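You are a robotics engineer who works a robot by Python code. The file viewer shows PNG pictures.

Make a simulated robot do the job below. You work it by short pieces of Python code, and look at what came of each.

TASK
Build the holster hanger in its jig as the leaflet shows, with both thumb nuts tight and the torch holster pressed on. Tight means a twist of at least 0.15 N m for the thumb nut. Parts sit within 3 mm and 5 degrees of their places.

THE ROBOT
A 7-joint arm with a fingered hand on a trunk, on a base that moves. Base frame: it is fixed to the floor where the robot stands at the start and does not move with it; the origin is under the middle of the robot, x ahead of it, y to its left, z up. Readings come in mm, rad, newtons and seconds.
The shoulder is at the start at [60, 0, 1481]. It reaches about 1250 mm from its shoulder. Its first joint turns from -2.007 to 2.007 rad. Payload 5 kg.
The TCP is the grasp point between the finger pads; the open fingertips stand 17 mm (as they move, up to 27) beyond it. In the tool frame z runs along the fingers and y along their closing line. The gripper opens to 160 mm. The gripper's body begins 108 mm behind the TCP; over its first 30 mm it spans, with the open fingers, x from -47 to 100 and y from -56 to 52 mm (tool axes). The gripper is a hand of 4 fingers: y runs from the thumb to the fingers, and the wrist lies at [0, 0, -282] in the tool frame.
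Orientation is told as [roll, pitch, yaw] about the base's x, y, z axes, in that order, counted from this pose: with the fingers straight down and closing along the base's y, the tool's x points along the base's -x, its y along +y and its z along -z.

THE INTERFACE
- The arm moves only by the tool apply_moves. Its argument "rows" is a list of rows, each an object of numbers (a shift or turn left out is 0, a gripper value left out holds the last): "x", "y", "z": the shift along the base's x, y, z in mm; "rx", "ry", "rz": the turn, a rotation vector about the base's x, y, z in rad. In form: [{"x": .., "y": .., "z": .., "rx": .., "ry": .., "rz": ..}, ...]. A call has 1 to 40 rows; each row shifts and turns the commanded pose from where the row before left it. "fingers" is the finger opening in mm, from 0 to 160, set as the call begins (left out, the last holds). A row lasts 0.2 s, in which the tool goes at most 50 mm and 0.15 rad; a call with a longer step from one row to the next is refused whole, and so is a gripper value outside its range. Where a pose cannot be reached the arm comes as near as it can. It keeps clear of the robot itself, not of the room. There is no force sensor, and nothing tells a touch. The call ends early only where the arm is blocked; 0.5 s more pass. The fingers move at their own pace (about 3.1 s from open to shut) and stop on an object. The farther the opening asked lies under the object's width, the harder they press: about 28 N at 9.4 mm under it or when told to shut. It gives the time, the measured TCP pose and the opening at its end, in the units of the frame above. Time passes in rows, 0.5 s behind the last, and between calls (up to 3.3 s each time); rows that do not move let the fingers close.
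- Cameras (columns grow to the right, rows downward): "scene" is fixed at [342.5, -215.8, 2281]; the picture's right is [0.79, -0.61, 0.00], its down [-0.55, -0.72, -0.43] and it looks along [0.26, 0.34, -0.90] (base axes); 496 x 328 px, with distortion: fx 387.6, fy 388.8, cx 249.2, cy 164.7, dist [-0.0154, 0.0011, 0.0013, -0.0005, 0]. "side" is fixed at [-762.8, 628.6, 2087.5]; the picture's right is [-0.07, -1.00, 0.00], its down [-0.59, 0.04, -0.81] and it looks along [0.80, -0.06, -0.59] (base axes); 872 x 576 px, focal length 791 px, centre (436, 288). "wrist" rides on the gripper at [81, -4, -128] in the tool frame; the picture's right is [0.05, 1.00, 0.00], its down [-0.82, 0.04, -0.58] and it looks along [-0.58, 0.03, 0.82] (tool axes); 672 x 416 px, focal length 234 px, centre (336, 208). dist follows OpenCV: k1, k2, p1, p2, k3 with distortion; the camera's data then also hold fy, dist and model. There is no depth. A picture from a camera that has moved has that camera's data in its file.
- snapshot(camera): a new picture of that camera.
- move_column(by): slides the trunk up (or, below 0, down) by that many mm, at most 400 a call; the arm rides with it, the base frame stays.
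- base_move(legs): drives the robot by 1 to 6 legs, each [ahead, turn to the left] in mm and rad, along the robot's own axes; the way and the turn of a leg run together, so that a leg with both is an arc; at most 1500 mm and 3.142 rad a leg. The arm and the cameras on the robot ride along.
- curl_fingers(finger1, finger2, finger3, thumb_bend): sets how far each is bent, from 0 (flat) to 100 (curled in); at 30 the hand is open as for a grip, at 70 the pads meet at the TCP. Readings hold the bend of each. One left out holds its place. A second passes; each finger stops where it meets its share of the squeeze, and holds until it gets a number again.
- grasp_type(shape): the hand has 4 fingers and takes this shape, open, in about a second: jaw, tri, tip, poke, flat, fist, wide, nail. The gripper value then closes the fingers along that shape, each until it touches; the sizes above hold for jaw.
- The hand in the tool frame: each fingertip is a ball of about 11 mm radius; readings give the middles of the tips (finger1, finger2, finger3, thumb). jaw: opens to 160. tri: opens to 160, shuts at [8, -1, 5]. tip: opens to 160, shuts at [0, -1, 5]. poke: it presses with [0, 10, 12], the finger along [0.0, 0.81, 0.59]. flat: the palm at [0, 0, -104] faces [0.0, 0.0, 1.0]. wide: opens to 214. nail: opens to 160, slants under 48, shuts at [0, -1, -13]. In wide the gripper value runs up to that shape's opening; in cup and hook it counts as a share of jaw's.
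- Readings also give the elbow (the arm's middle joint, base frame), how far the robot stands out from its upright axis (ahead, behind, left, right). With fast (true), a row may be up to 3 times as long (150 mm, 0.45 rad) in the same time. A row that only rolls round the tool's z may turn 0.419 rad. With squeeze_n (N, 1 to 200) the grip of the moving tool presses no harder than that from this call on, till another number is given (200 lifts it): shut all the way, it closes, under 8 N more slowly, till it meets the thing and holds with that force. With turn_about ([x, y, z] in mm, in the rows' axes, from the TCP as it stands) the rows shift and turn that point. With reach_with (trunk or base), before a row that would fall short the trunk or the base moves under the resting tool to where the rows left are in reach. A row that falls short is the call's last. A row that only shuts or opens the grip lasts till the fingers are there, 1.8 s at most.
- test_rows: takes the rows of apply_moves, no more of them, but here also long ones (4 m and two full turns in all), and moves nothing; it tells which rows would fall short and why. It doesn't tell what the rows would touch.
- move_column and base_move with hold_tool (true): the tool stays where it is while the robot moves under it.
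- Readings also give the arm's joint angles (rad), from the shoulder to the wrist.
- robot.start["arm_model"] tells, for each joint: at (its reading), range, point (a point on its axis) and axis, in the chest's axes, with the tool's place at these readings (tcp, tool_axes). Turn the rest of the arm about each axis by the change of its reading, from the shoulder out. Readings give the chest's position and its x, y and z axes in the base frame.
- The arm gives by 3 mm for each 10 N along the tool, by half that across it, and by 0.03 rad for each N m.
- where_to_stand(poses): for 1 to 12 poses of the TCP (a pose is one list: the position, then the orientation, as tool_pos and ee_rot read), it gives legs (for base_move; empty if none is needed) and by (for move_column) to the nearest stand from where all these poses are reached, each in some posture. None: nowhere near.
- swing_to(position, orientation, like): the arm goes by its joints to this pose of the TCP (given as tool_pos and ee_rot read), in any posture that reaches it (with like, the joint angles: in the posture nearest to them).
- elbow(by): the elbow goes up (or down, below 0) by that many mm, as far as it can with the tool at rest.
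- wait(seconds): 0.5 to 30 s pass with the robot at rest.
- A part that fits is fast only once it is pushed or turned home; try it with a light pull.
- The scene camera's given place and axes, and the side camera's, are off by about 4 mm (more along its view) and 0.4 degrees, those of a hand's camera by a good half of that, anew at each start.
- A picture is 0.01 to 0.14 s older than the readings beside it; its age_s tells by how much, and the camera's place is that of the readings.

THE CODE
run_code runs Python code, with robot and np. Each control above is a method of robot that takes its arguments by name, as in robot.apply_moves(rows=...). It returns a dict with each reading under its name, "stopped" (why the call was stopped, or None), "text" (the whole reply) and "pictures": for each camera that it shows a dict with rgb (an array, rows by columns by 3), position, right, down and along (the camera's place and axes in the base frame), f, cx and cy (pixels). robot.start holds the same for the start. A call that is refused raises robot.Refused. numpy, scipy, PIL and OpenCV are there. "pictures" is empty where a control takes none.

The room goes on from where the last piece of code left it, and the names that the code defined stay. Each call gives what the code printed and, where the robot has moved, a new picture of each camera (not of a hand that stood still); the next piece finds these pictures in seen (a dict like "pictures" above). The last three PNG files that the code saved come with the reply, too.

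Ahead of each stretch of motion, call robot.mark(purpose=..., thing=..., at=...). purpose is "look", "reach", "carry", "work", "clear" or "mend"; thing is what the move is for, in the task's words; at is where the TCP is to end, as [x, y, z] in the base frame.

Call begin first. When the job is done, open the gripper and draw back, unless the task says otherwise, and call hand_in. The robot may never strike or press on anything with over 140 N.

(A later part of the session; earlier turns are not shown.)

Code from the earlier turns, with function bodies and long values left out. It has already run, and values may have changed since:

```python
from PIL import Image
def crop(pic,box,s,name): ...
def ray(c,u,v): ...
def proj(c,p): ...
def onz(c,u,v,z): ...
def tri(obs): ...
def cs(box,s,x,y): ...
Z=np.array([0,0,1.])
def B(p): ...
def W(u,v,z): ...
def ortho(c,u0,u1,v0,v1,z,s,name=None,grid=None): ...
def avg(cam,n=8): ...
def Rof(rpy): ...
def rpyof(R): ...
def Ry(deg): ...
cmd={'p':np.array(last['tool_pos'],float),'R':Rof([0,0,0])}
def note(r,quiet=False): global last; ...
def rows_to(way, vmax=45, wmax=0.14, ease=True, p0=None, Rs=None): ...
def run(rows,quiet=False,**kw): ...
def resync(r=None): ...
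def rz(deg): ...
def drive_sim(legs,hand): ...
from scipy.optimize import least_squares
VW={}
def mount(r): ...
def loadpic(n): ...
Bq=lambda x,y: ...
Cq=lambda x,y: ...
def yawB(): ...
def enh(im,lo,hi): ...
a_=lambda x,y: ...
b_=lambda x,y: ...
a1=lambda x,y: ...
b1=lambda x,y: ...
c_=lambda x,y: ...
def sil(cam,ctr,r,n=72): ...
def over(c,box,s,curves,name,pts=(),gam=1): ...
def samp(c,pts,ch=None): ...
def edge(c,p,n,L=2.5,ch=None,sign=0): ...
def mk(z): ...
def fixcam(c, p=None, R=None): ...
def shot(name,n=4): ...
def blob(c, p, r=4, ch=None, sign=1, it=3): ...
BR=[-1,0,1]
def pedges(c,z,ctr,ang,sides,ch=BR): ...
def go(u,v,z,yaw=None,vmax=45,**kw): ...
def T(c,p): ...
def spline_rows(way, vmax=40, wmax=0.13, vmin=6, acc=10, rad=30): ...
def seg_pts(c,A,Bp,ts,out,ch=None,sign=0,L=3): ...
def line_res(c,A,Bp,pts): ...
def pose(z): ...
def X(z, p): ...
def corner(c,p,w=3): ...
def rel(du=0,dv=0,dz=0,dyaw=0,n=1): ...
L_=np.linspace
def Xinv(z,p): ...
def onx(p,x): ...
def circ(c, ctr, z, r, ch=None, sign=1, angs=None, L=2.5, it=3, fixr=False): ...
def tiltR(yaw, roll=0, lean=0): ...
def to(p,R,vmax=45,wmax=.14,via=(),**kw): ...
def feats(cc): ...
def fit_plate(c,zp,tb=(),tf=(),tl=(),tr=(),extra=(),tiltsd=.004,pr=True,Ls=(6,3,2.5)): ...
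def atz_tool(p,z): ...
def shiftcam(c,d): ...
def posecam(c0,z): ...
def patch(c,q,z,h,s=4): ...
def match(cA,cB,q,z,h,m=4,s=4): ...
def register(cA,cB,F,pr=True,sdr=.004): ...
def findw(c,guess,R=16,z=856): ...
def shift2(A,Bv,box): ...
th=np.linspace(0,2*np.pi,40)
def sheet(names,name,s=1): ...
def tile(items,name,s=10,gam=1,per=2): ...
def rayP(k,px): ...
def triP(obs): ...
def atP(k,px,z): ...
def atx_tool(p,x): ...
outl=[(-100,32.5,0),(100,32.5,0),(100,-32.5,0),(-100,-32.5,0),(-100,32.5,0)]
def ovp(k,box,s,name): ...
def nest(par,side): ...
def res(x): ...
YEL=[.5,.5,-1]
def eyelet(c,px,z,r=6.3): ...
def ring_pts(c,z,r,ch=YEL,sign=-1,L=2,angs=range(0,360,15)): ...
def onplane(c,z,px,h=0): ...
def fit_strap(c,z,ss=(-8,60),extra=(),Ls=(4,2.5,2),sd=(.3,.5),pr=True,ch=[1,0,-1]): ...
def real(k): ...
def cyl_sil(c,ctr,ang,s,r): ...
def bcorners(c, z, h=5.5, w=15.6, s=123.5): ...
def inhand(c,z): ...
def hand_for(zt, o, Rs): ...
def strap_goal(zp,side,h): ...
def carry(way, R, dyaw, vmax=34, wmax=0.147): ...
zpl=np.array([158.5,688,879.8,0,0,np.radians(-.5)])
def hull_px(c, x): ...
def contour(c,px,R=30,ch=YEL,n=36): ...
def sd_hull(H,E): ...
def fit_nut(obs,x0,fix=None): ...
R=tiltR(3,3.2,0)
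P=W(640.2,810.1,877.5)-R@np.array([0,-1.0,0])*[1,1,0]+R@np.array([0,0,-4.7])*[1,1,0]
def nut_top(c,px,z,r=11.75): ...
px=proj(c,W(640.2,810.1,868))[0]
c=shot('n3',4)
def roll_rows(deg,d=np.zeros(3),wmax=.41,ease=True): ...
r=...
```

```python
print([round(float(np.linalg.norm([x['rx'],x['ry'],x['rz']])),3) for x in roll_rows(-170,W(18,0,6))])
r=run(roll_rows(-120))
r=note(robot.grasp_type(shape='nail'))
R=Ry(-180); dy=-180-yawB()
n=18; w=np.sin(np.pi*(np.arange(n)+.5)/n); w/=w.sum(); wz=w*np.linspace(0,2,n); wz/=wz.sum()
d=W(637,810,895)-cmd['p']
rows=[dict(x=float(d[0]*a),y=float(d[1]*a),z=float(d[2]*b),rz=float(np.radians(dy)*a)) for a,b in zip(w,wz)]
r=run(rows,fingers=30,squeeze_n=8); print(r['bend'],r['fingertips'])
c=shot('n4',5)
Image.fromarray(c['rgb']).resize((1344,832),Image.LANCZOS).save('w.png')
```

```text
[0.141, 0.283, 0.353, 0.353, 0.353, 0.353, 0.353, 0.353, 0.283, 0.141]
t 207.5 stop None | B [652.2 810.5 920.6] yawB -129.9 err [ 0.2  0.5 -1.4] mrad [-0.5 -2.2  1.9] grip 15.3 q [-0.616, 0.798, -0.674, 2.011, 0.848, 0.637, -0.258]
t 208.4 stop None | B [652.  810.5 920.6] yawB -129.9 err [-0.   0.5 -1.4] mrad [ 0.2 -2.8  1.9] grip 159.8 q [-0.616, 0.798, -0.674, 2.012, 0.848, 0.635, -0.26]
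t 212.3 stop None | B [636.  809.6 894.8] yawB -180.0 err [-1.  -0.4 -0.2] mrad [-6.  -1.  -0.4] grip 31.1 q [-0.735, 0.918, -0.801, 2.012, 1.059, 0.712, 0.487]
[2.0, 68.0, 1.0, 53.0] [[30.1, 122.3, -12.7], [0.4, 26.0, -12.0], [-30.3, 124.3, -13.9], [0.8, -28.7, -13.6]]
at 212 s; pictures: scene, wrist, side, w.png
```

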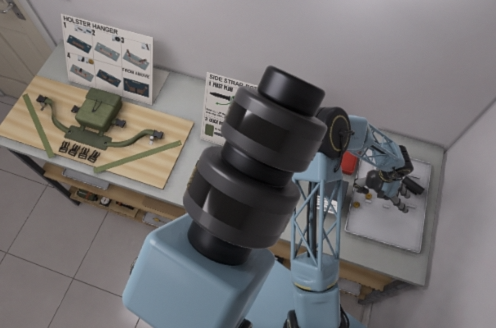

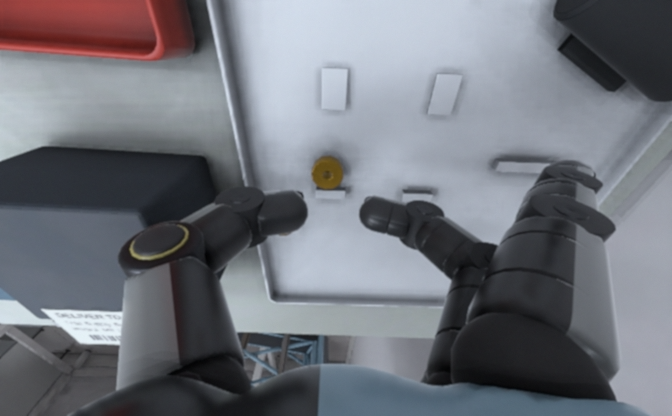

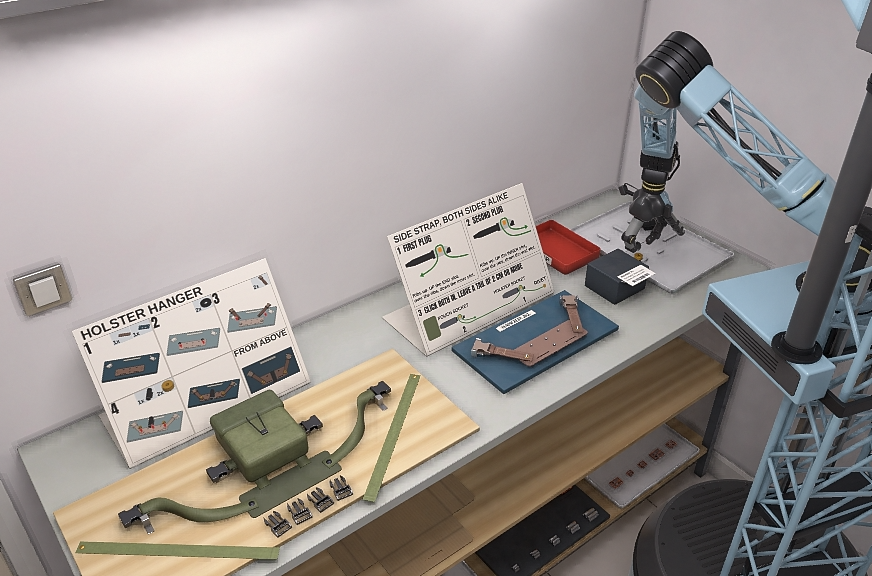

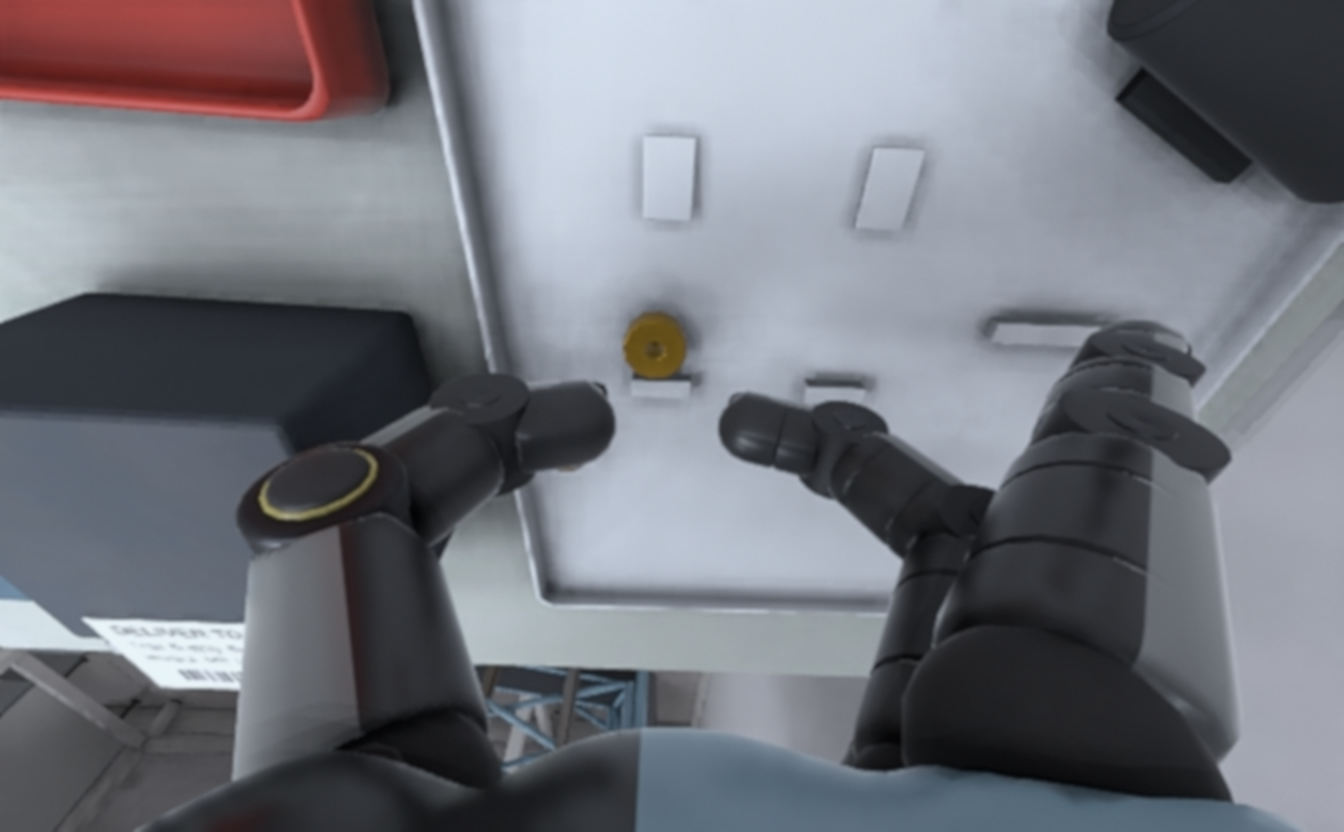

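```python
def nut_fit(c,px,z,r=11.5,angs=None,fix=False):
    # the far and side parts of the top face's edge, as seen from the camera
    ctr=B(onz(c,*px,z)); d=ctr[:2]-B(c['position'])[:2]; a0=np.degrees(np.arctan2(d[1],d[0]))
    angs=a0+(np.arange(-95,96,8) if angs is None else np.array(angs))
    return circ(c,ctr,z,r,ch=YEL,sign=-1,L=2.5,angs=angs,fixr=fix)
for z in (863,865,867): print(z,nut_fit(c,(327.5,174.5),z),B(onz(c,327.3,174.8,z)))
ortho(c,540,830,720,900,864,5,'a.png',grid=10)
```

```text
863 (array([632. , 811.2]), np.float64(11.42), 0.15) [632.  812.3 863. ]
865 (array([632. , 812.3]), np.float64(11.27), 0.15) [632.  813.4 865. ]
867 (array([632. , 813.3]), np.float64(11.13), 0.14) [632.  814.4 867. ]
at 212 s; pictures: a.png
```

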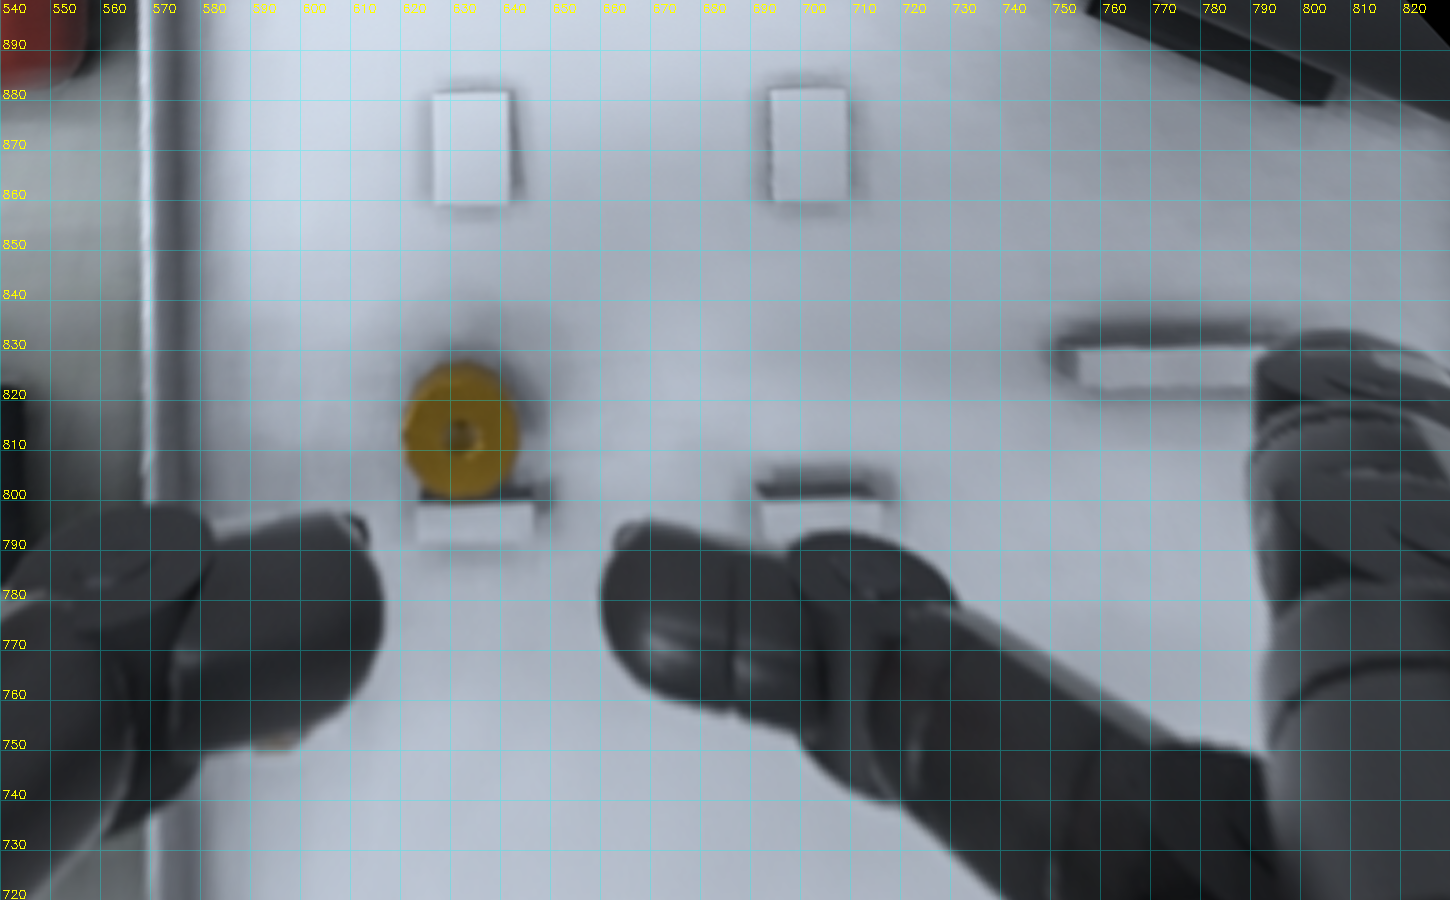

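```python
tile([('n4',(90,130,250,290)),('n0',(440,0,672,260))],'a.png',4,gam=.5)
cn0=real('n0'); cn4=real('n4')
print(B(onz(cn0,508,27,851)),B(onz(cn0,458,158,851)),B(onz(cn4,205,157,851)))
for z in (925,935,945): print(z,B(onz(cn0,620,17,z)),B(onz(cn0,520,190,z)),B(onz(cn4,140,213,z)))
for x in (15,10,0): print(atx_tool((119,258),x))
```

```text
[535.8 710.  851. ] [536.1 796.5 851. ] [536.1 815.9 851. ]
925 [539.4 710.4 925. ] [538.7 783.3 925. ] [537.  817.1 925. ]
935 [548.7 711.6 935. ] [548.1 777.9 935. ] [547.  825.1 935. ]
945 [558.1 712.8 945. ] [557.5 772.4 945. ] [557.1 833.1 945. ]
[ 15.  -78.9 -66.8]
[ 10.  -84.4 -62.5]
[  0.  -95.5 -53.8]
at 212 s; pictures: a.png
```

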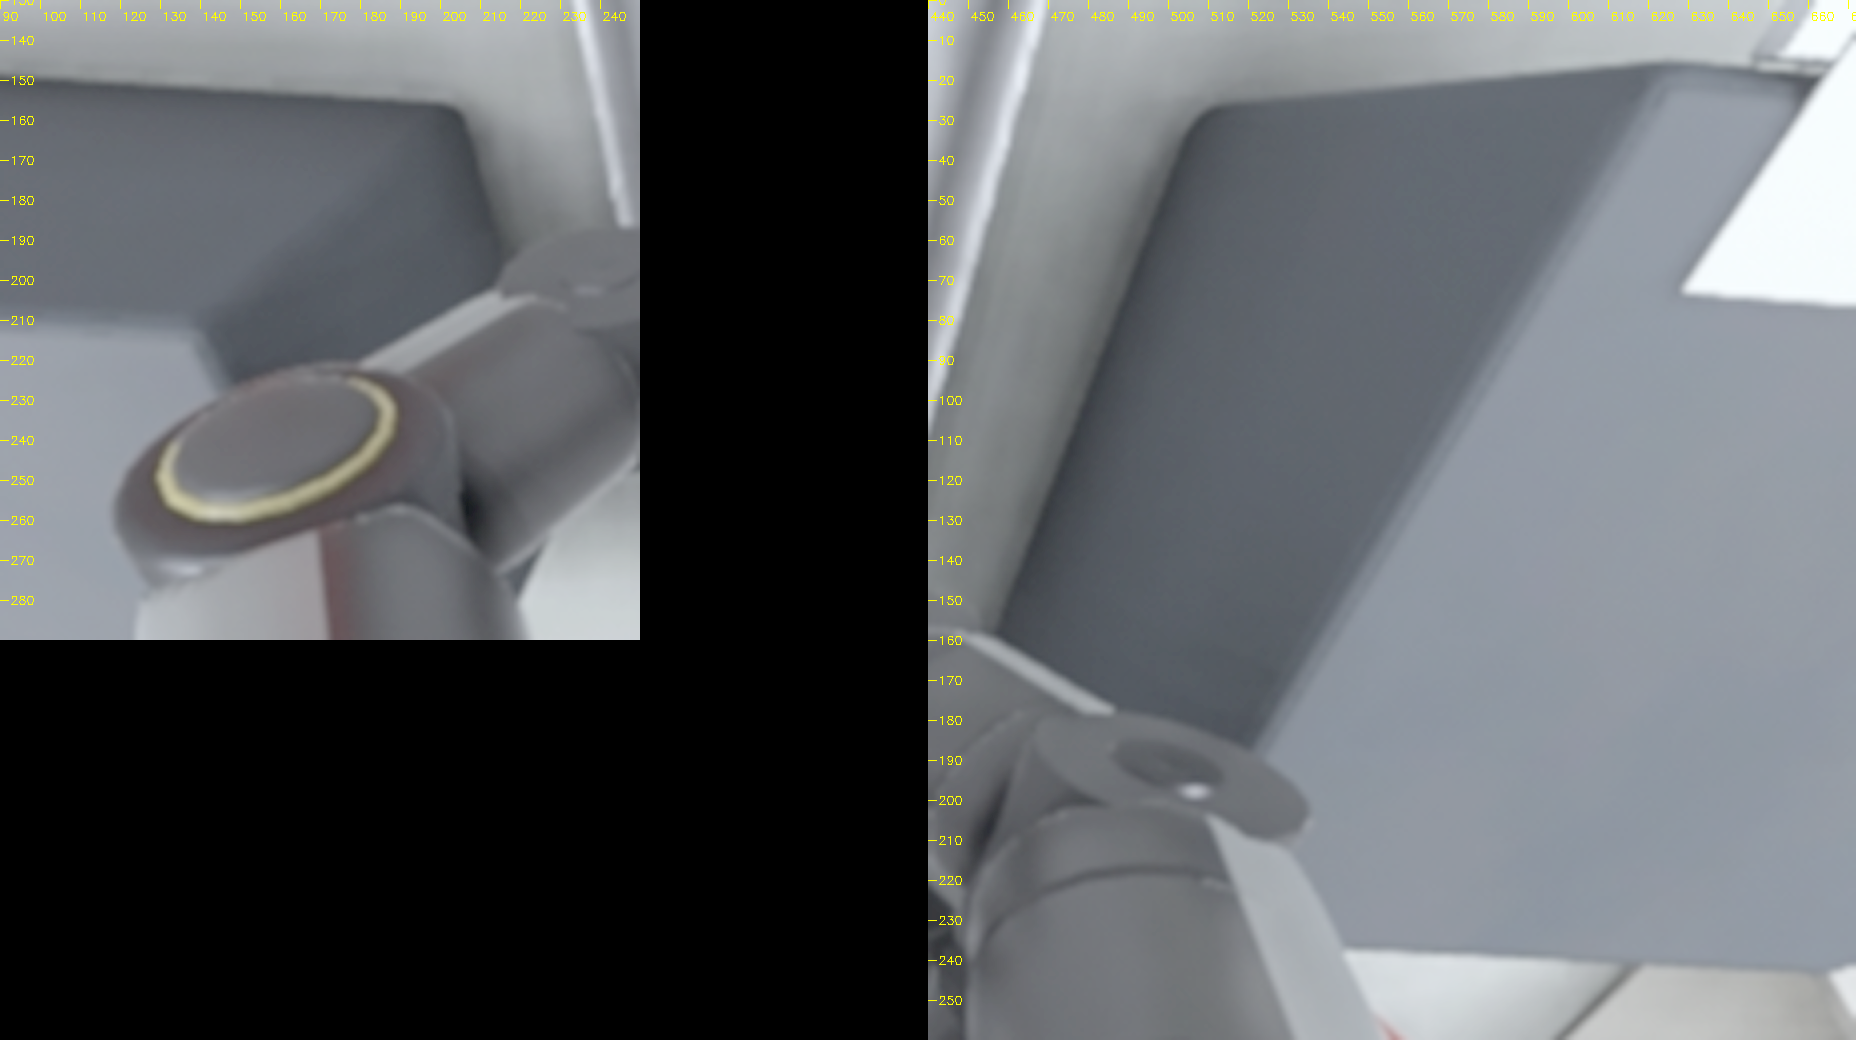

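```python
robot.mark(purpose='reach',thing='first thumb nut',at=W(633,812,861).tolist())
r=to(W(632.8,812.2,862.3),Ry(-180),vmax=10)
c=shot('n5',5)
px=proj(c,W(632,812.3,867.5))[0]
for z in (864,866,868): 
    q=nut_fit(c,px,z); print(z,q,T(c,W(*q[0],z)))
tile([('n5',(285,165,385,245))],'a.png',12,gam=.6,per=1)
crop(avg('side',3),(600,210,700,280),12,'b.png')
```

```text
t 213.7 stop None | B [631.9 812.8 860.8] yawB -180.0 err [-0.9  0.6 -1.5] mrad [-6.  -1.   0.6] grip 31.1 q [-0.705, 0.96, -0.745, 1.997, 1.105, 0.67, 0.463]
864 (array([632.4, 810.7]), np.float64(11.72), 0.17) [-1.5 -0.4 -1.7]
866 (array([632.4, 812.1]), np.float64(11.53), 0.17) [-0.1 -0.4 -3.7]
868 (array([632.3, 813.4]), np.float64(11.34), 0.16) [ 1.2 -0.5 -5.7]
at 214 s; pictures: scene, wrist, side, a.png, b.png
```

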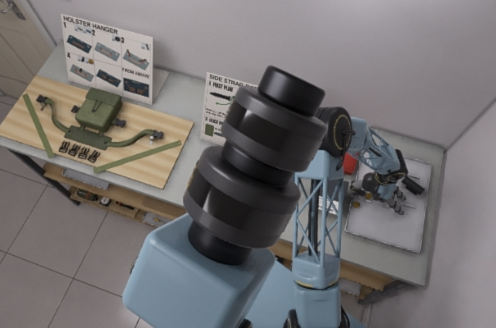

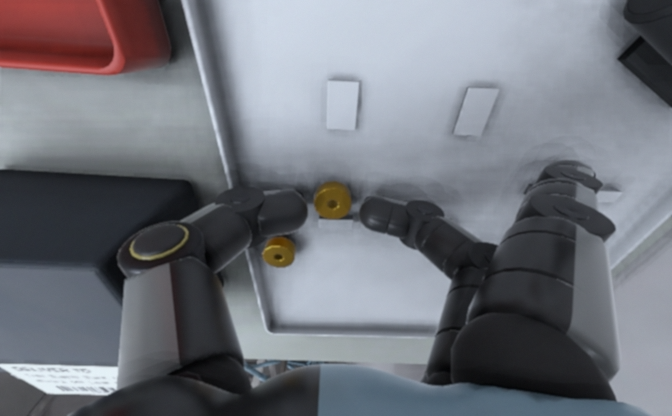

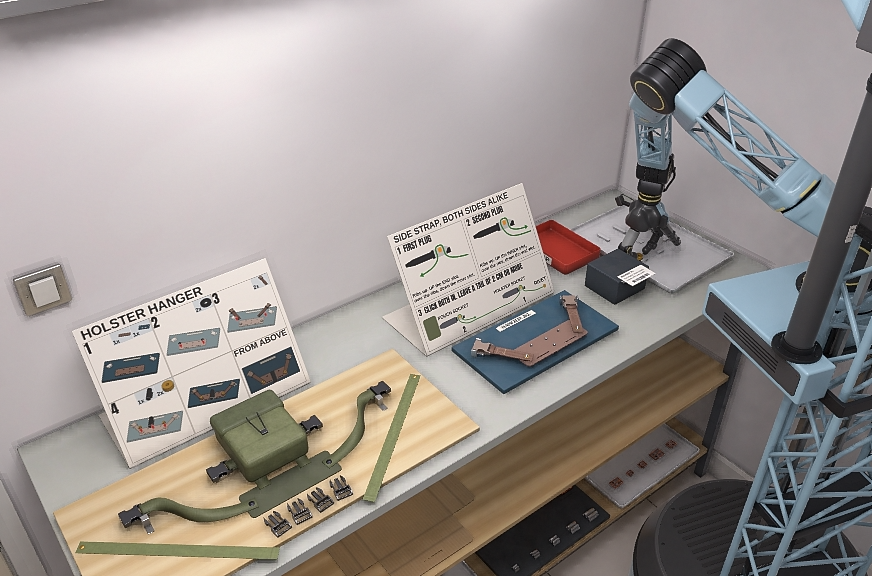

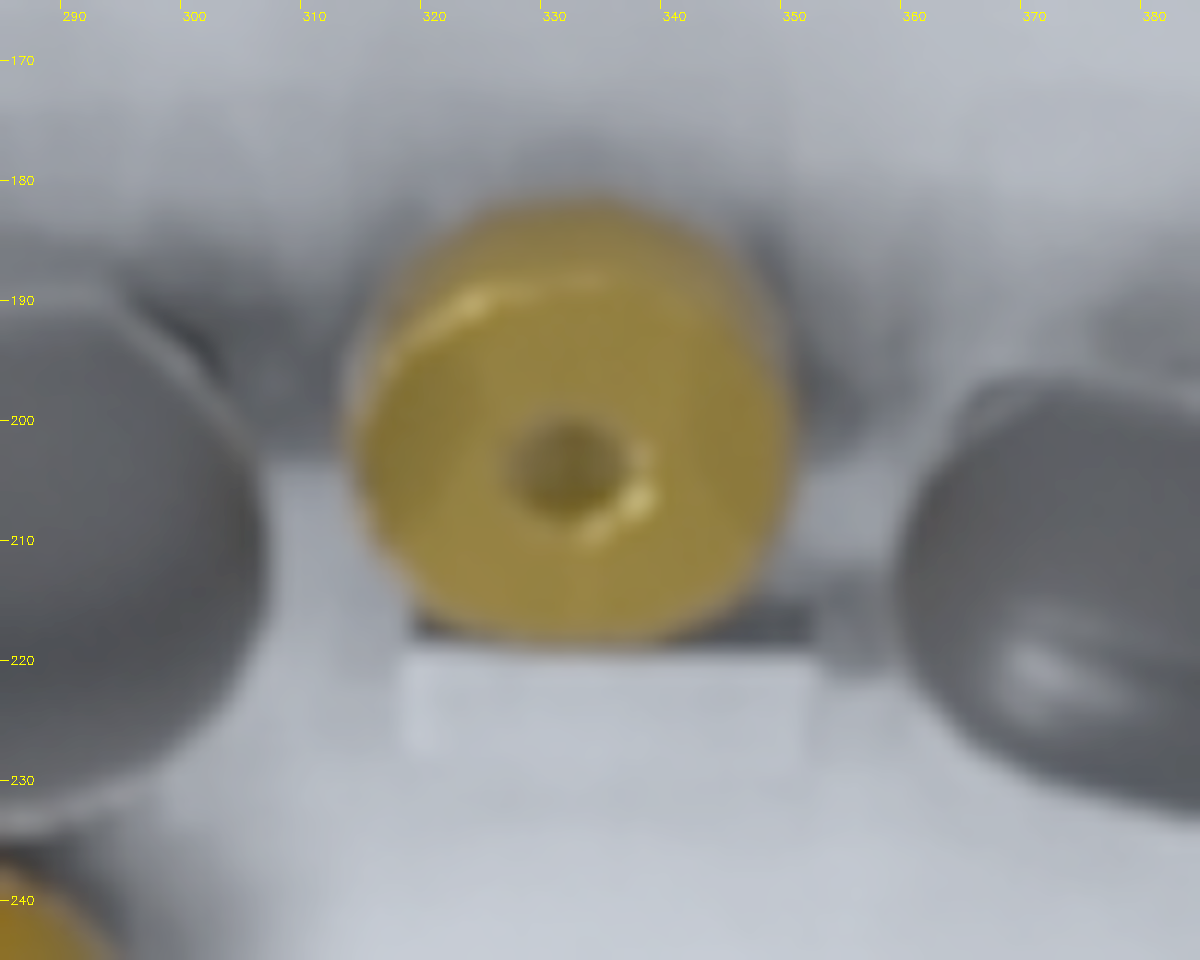

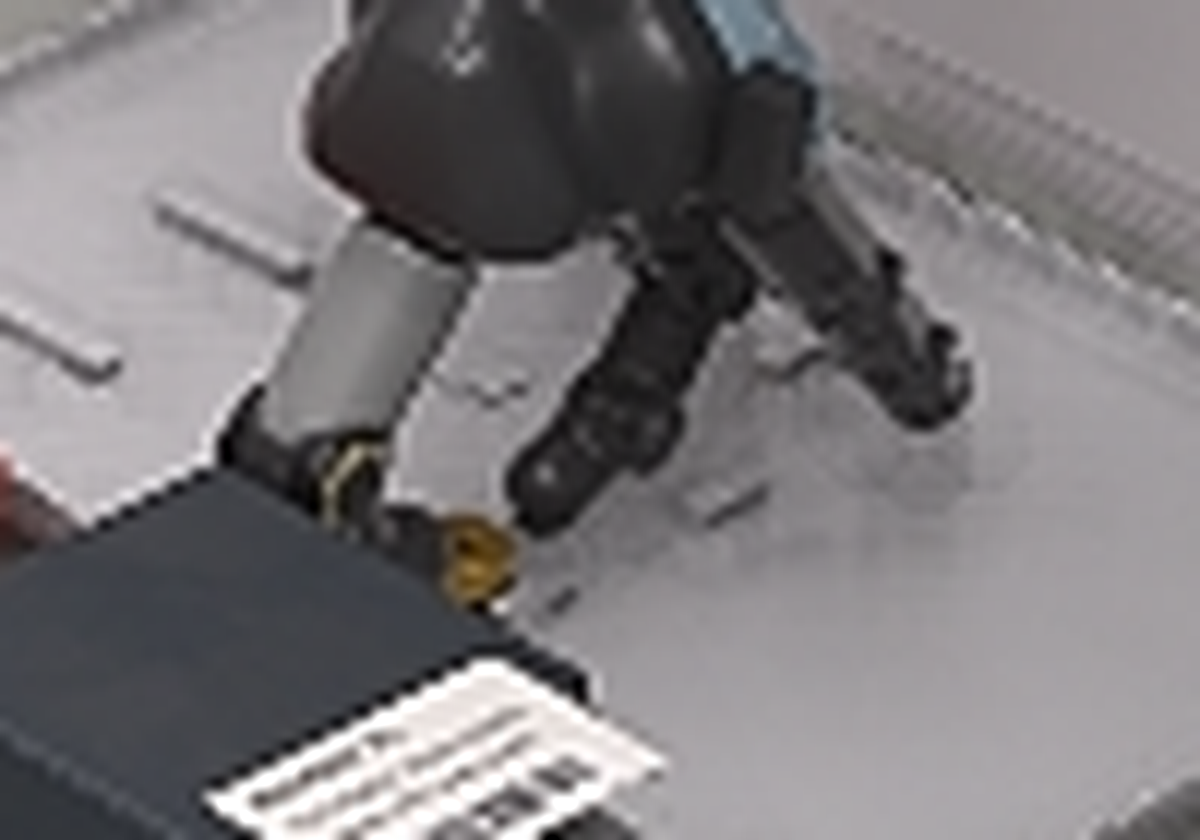

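```python
rows=rel(dv=.2,dz=-1.2)+sum([rel(dz=d) for d in (-.1,.1,.1,.1,.1,.2,.4,1,2,4,6,8,8)],[])
r=run(rows,fingers=7,squeeze_n=8); print(r['bend'],r['fingertips'])
c=shot('n6',5)
tile([('n6',(285,165,385,245))],'a.png',12,gam=.6,per=1)
crop(avg('side',3),(600,210,700,280),12,'b.png')
```

```text
t 216.9 stop None | B [630.8 811.4 889.9] yawB -180.0 err [-2.  -1.  -1.1] mrad [-5.   0.  -0.4] grip 13.7 q [-0.735, 0.92, -0.789, 2.009, 1.061, 0.703, 0.494]
[26.0, 72.0, 20.0, 57.0] [[29.8, 94.9, 4.4], [0.2, 16.8, -11.7], [-29.6, 101.5, 1.8], [-0.3, -21.9, -13.9]]
at 217 s; pictures: scene, wrist, side, a.png, b.png
```

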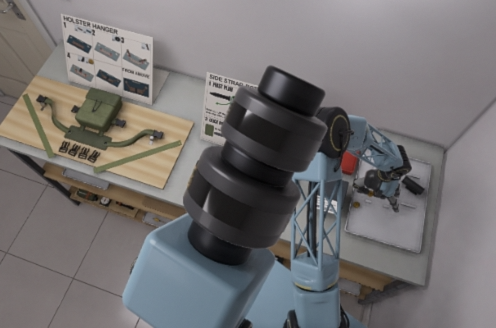

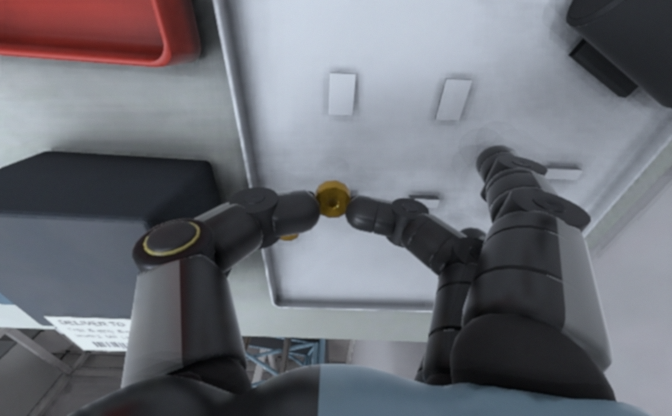

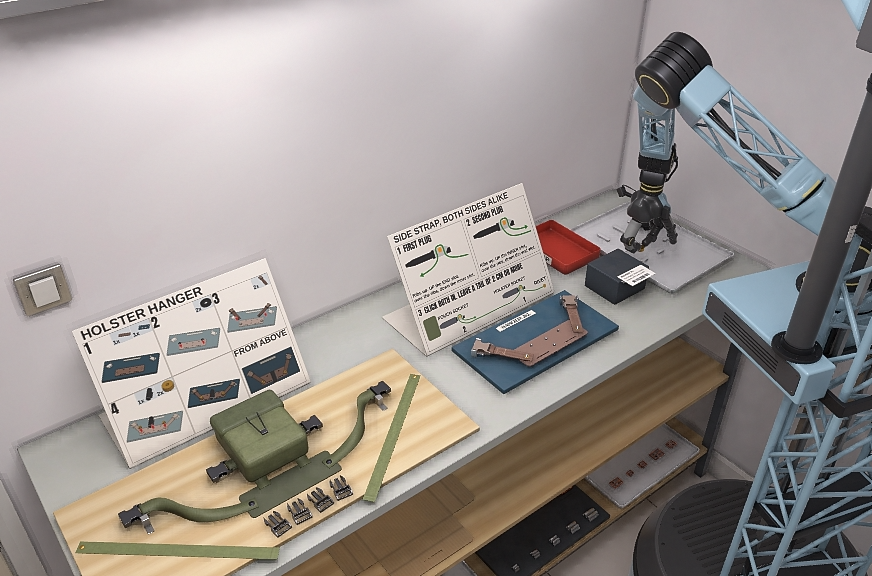

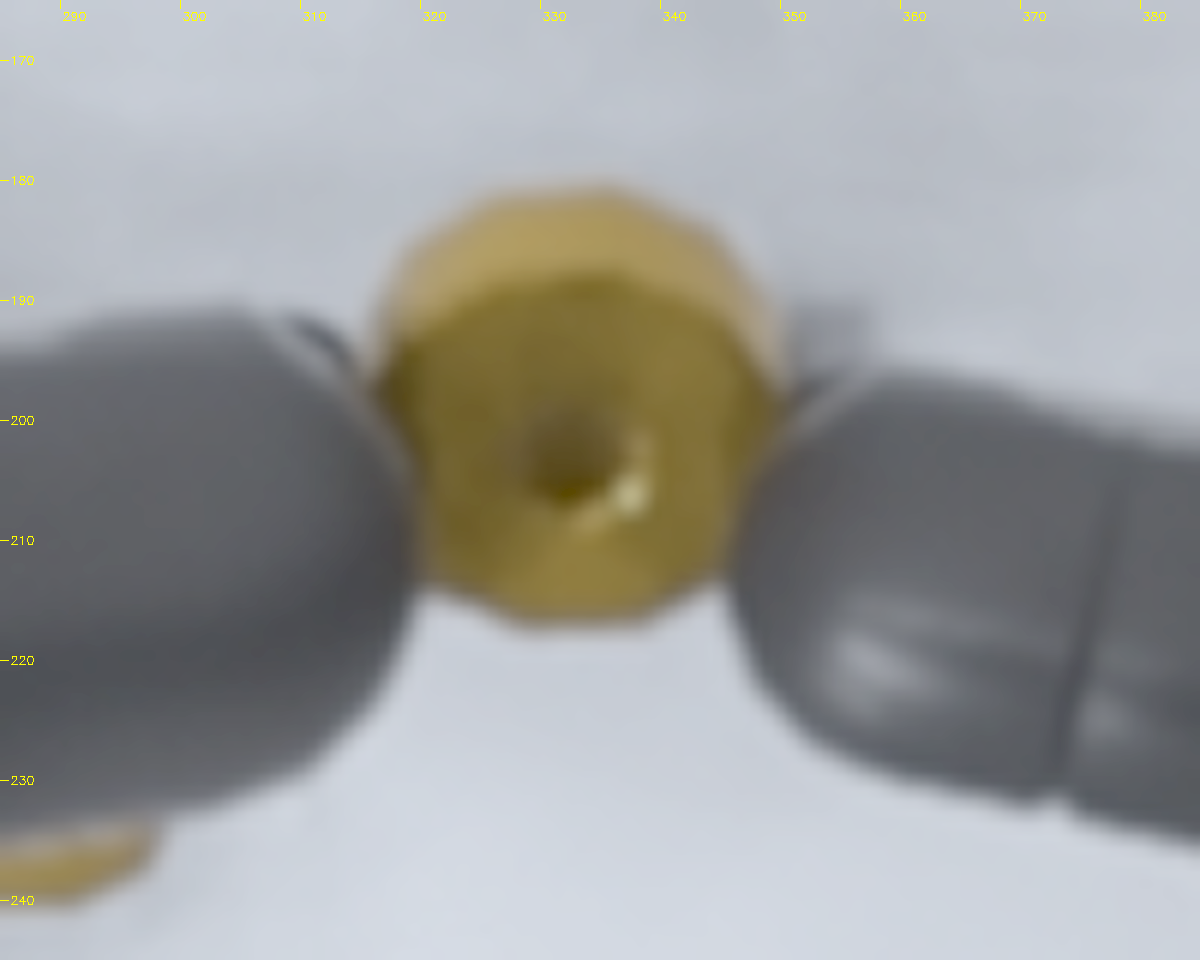

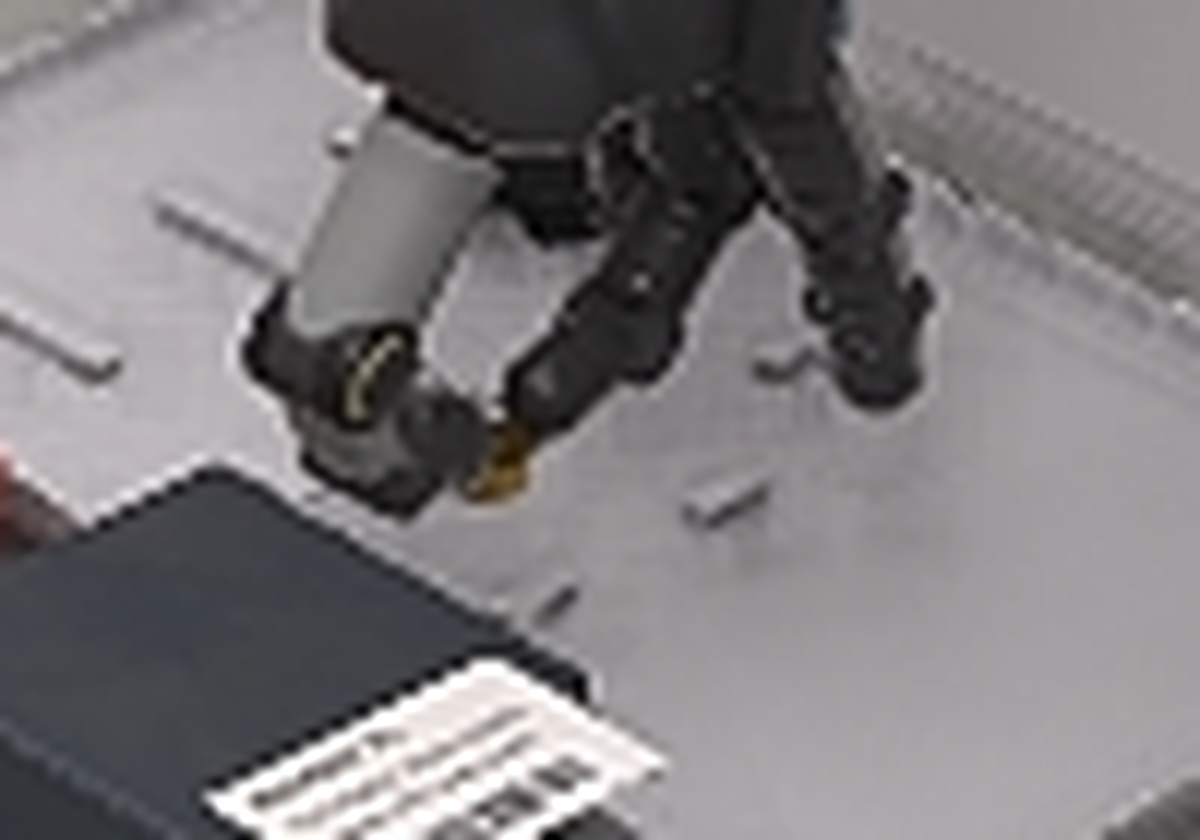

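```python
for z in (4,5,6): print(atz_tool((333,180.5),z),atz_tool((332.6,202.6),z-8.5))
robot.mark(purpose='carry',thing='first thumb nut',at=W(74,679,897).tolist())
R=Ry(-100); dy=80
rows=carry([(W(625,808,945),1),(W(560,790,978),12),(W(420,755,980),35),(W(200,705,960),66),(W(85,682,935),79),(W(74,679.5,911),dy)],R,dy,vmax=38)
print(len(rows))
r=run(rows); print(r['bend'],r['fingertips'])
c=shot('n7',5)
Image.fromarray(c['rgb']).resize((1344,832),Image.LANCZOS).save('w.png')
tile([('n7',(285,140,385,235))],'a.png',11,gam=.7,per=1)
crop(avg('side',3),(480,300,580,385),11,'b.png')
```

```text
[13.1 -0.9  4. ] [ 2.  -0.6 -4.5]
[12.5 -0.9  5. ] [ 1.4 -0.5 -3.5]
[12.  -0.9  6. ] [ 0.7 -0.5 -2.5]
21
t 221.5 stop None | B [ 74.  678.3 909.2] yawB -100.0 err [-0.  -1.2 -1.8] mrad [ 1.  -0.2 -0.7] grip 13.7 q [-1.539, 0.815, -0.56, 1.92, 0.726, 0.621, 0.36]
[26.0, 72.0, 27.0, 57.0] [[29.8, 94.9, 4.4], [0.2, 16.8, -11.7], [-30.0, 93.5, 3.8], [-0.3, -21.9, -13.9]]
at 221 s; pictures: scene, wrist, side, w.png, a.png, b.png
```

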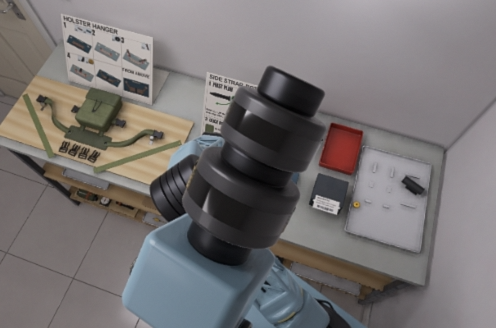

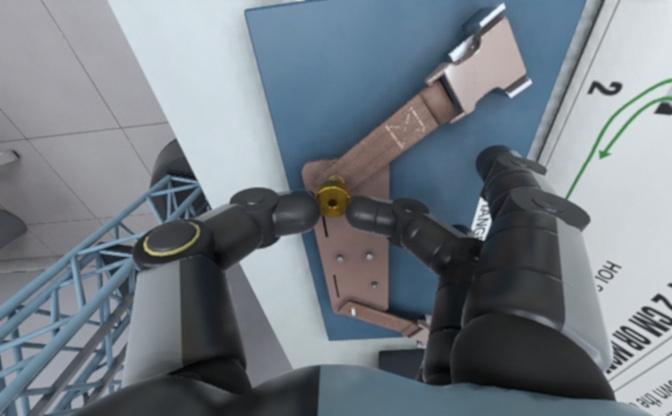

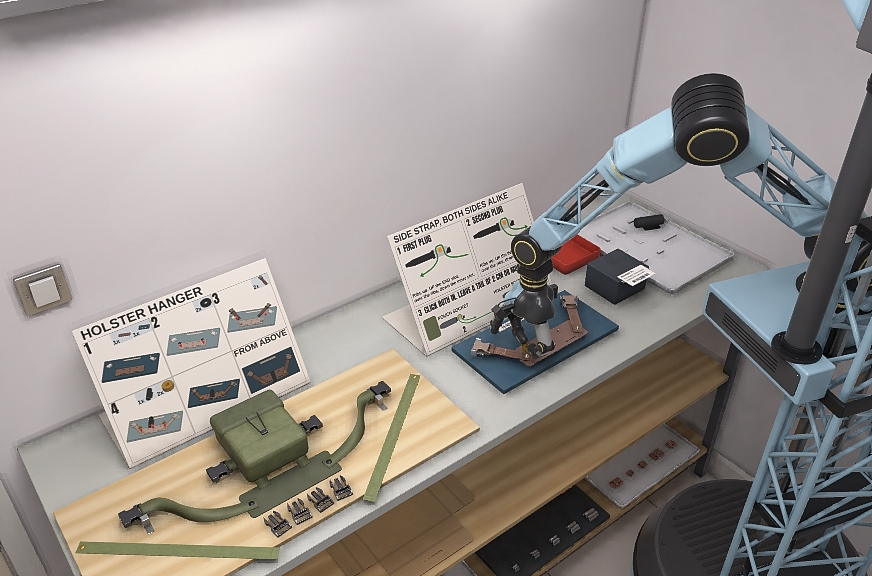

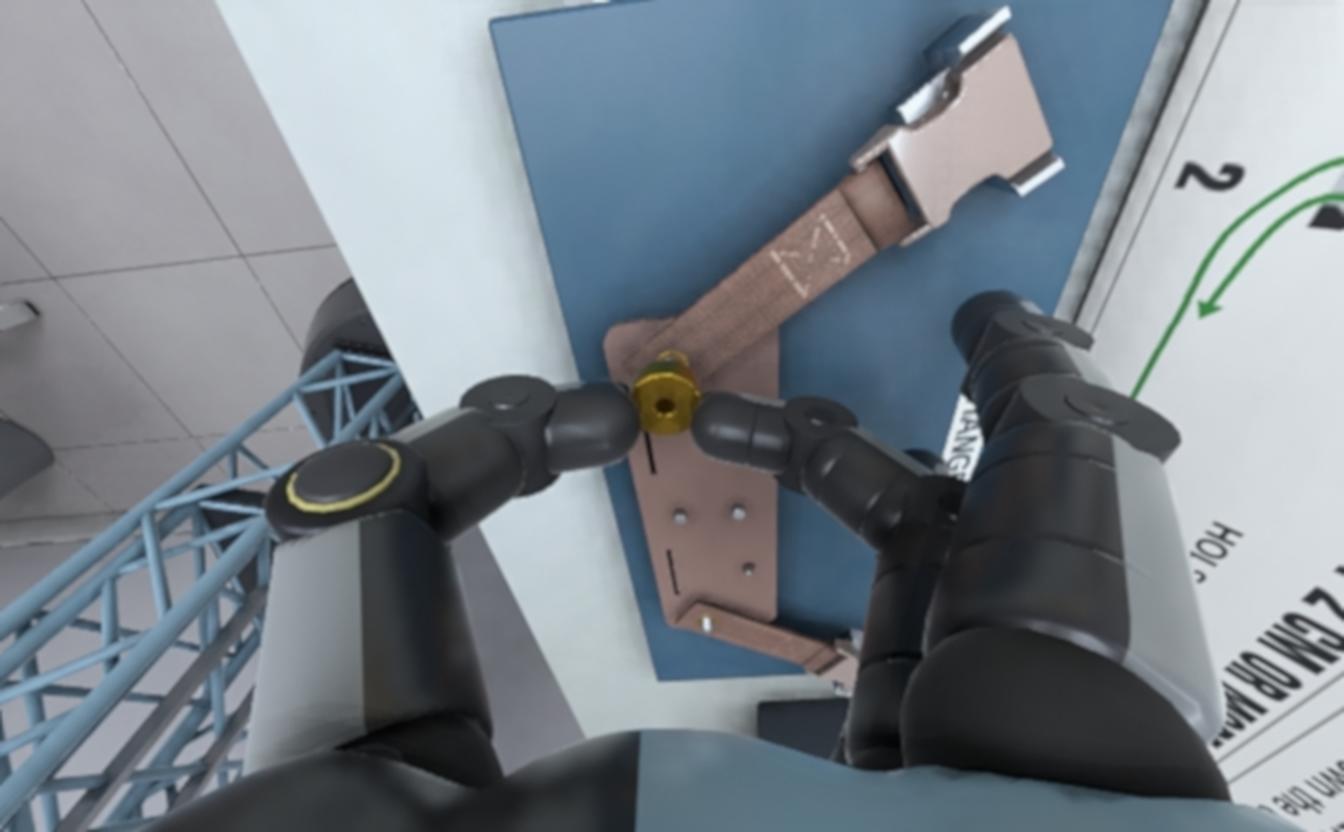

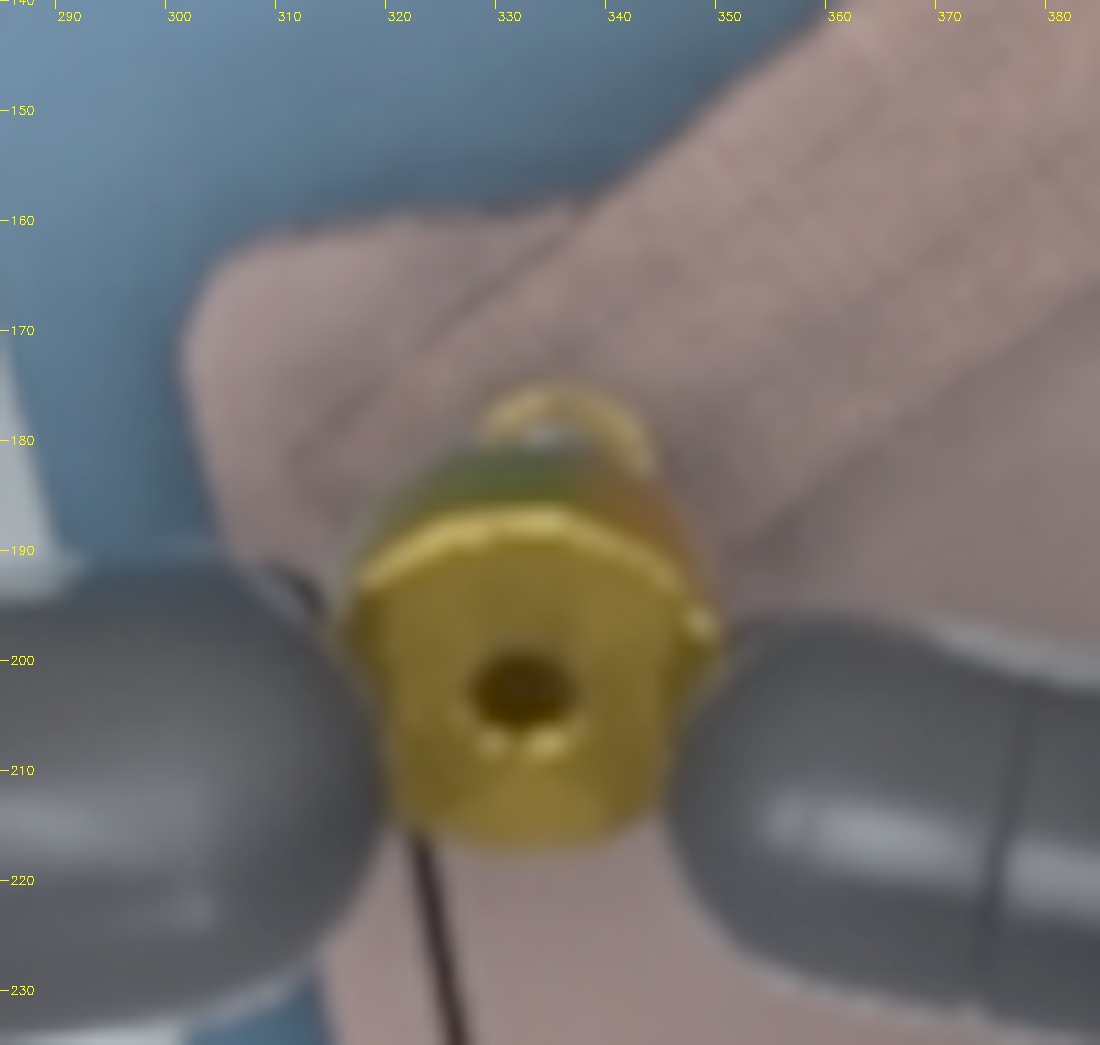

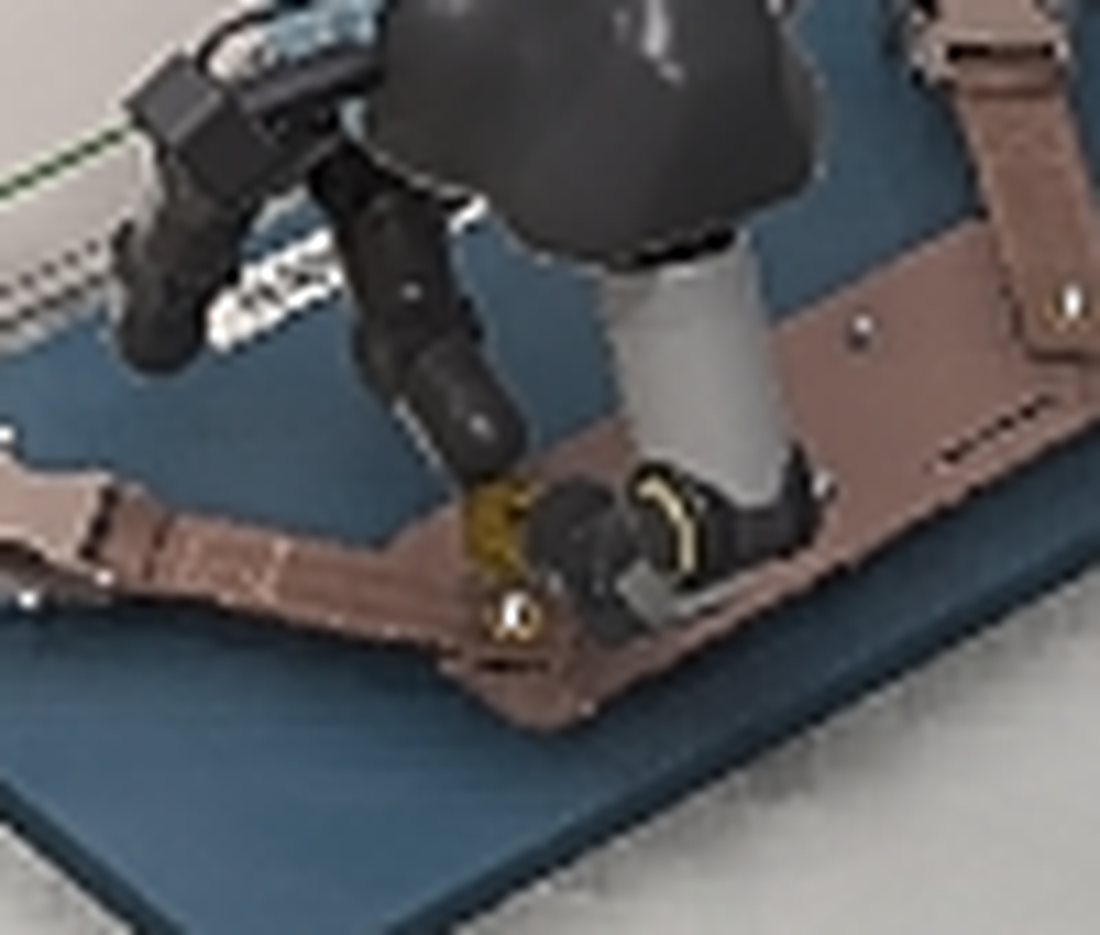

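```python
p1=blob(c,(340.2,258),4,None,1)[0]; p2=blob(c,(369.3,256),4,None,1)[0]
def fit_plate2(c,zp,segs,extra=(),tiltsd=.003,Ls=(4,2.5,2)):
    zp=np.array(zp,float)
    for L in Ls:
        M=[seg_pts(c,X(zp,a),X(zp,b),L_(0,1,n),X(zp,o)-X(zp,(0,0,0)),ch=BR,sign=1,L=L) for a,b,o,n in segs]
        def res(z):
            out=[line_res(c,X(z,a),X(z,b),m)/.3 for (a,b,o,n),m in zip(segs,M) if len(m)]
            out+=[(proj(c,X(z,p))[0]-q)/.3 for p,q in extra]+[z[3:5]/tiltsd]
            return np.concatenate(out)
        f=least_squares(res,zp,loss='soft_l1'); zp=f.x
    print('plate',zp[:3],np.degrees(zp[3:6]).round(2).tolist(),'cost',round(f.cost,1),len(f.fun)); return zp
segs=[((-88,32.5,0),(-65,32.5,0),(0,1,0),6),((-15,32.5,0),(70,32.5,0),(0,1,0),12),((-90,-32.5,0),(-78,-32.5,0),(0,-1,0),5),((-25,-32.5,0),(80,-32.5,0),(0,-1,0),12),((-100,-22,-3),(-100,-8,-3),(-1,0,0),6)]
zq=fit_plate2(c,zpl,segs,extra=[((0,-14,4.6),p1),((0,14,4.6),p2)])
st=T(c,X(zq,(-84.7,-7.6,5))); print('stud at eyelet level',st,proj(c,X(zq,(-84.7,-7.6,5))))
q=circ(c,B(X(zq,(-84.7,-7.6,5))),zq[2]+5,6.2,ch=YEL,sign=-1,L=2,angs=range(100,240,10),fixr=True); print(q,T(c,W(*q[0],zq[2]+5)))
cur=[proj(c,X(zq,np.c_[-84.7+6.2*np.cos(th),-7.6+6.2*np.sin(th),0*th+5])),proj(c,X(zq,outl))]
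over(c,(295,150,400,320),6,cur,'a.png')
```

```text
plate [158.7 688.8 880.8] [-0.02, -0.15, 0.03] cost 15.4 47
stud at eyelet level [ 0.3  1.6 25.4] [[335.9 181.9]]
(array([ 74.4, 680.9]), 6.2, 0.07) [-0.2  1.5 25.2]
at 221 s; pictures: a.png
```

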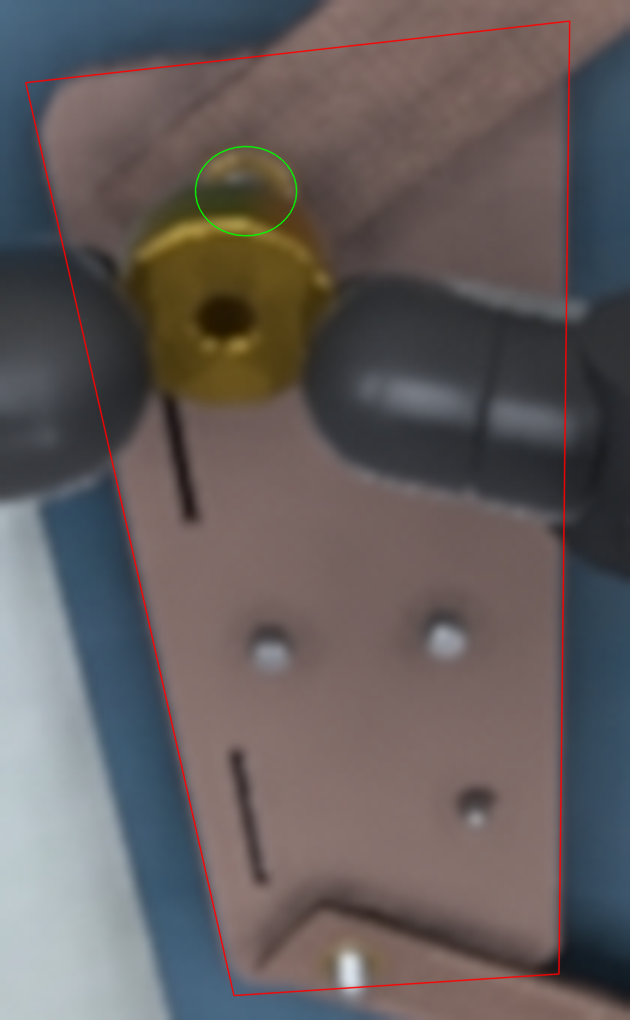

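```python
Pn=cmd['p']+cmd['R']@np.array([-1.5,1.9,0])-12*Z
r=to(Pn,cmd['R'],vmax=5)
c=shot('n8',5)
p1=blob(c,proj(c,X(zq,(0,-14,4.6)))[0],4,None,1)[0]; p2=blob(c,proj(c,X(zq,(0,14,4.6)))[0],4,None,1)[0]
segs=[((-88,32.5,0),(-68,32.5,0),(0,1,0),6),((-25,32.5,0),(70,32.5,0),(0,1,0),12),((-92,-32.5,0),(-86,-32.5,0),(0,-1,0),3),((-35,-32.5,0),(80,-32.5,0),(0,-1,0),12),((-100,-22,-3),(-100,-8,-3),(-1,0,0),6)]
zq2=fit_plate2(c,zq,segs,extra=[((0,-14,4.6),p1),((0,14,4.6),p2)])
print('stud top',T(c,X(zq2,(-84.7,-7.6,12.5))))
tile([('n8',(285,150,385,235))],'a.png',11,gam=.7,per=1)
crop(avg('side',6),(505,330,555,370),22,'b.png')
```

```text
t 222.8 stop None | B [ 74.2 680.7 897.1] yawB -100.0 err [-1.7 -0.4 -1.9] mrad [ 1.  -0.2 -0.7] grip 13.7 q [-1.522, 0.831, -0.541, 1.918, 0.738, 0.602, 0.346]
plate [158.6 689.  881. ] [-0.03, -0.17, 0.05] cost 14.0 45
stud top [ 1.9 -0.1  5.8]
at 223 s; pictures: scene, wrist, side, a.png, b.png
```

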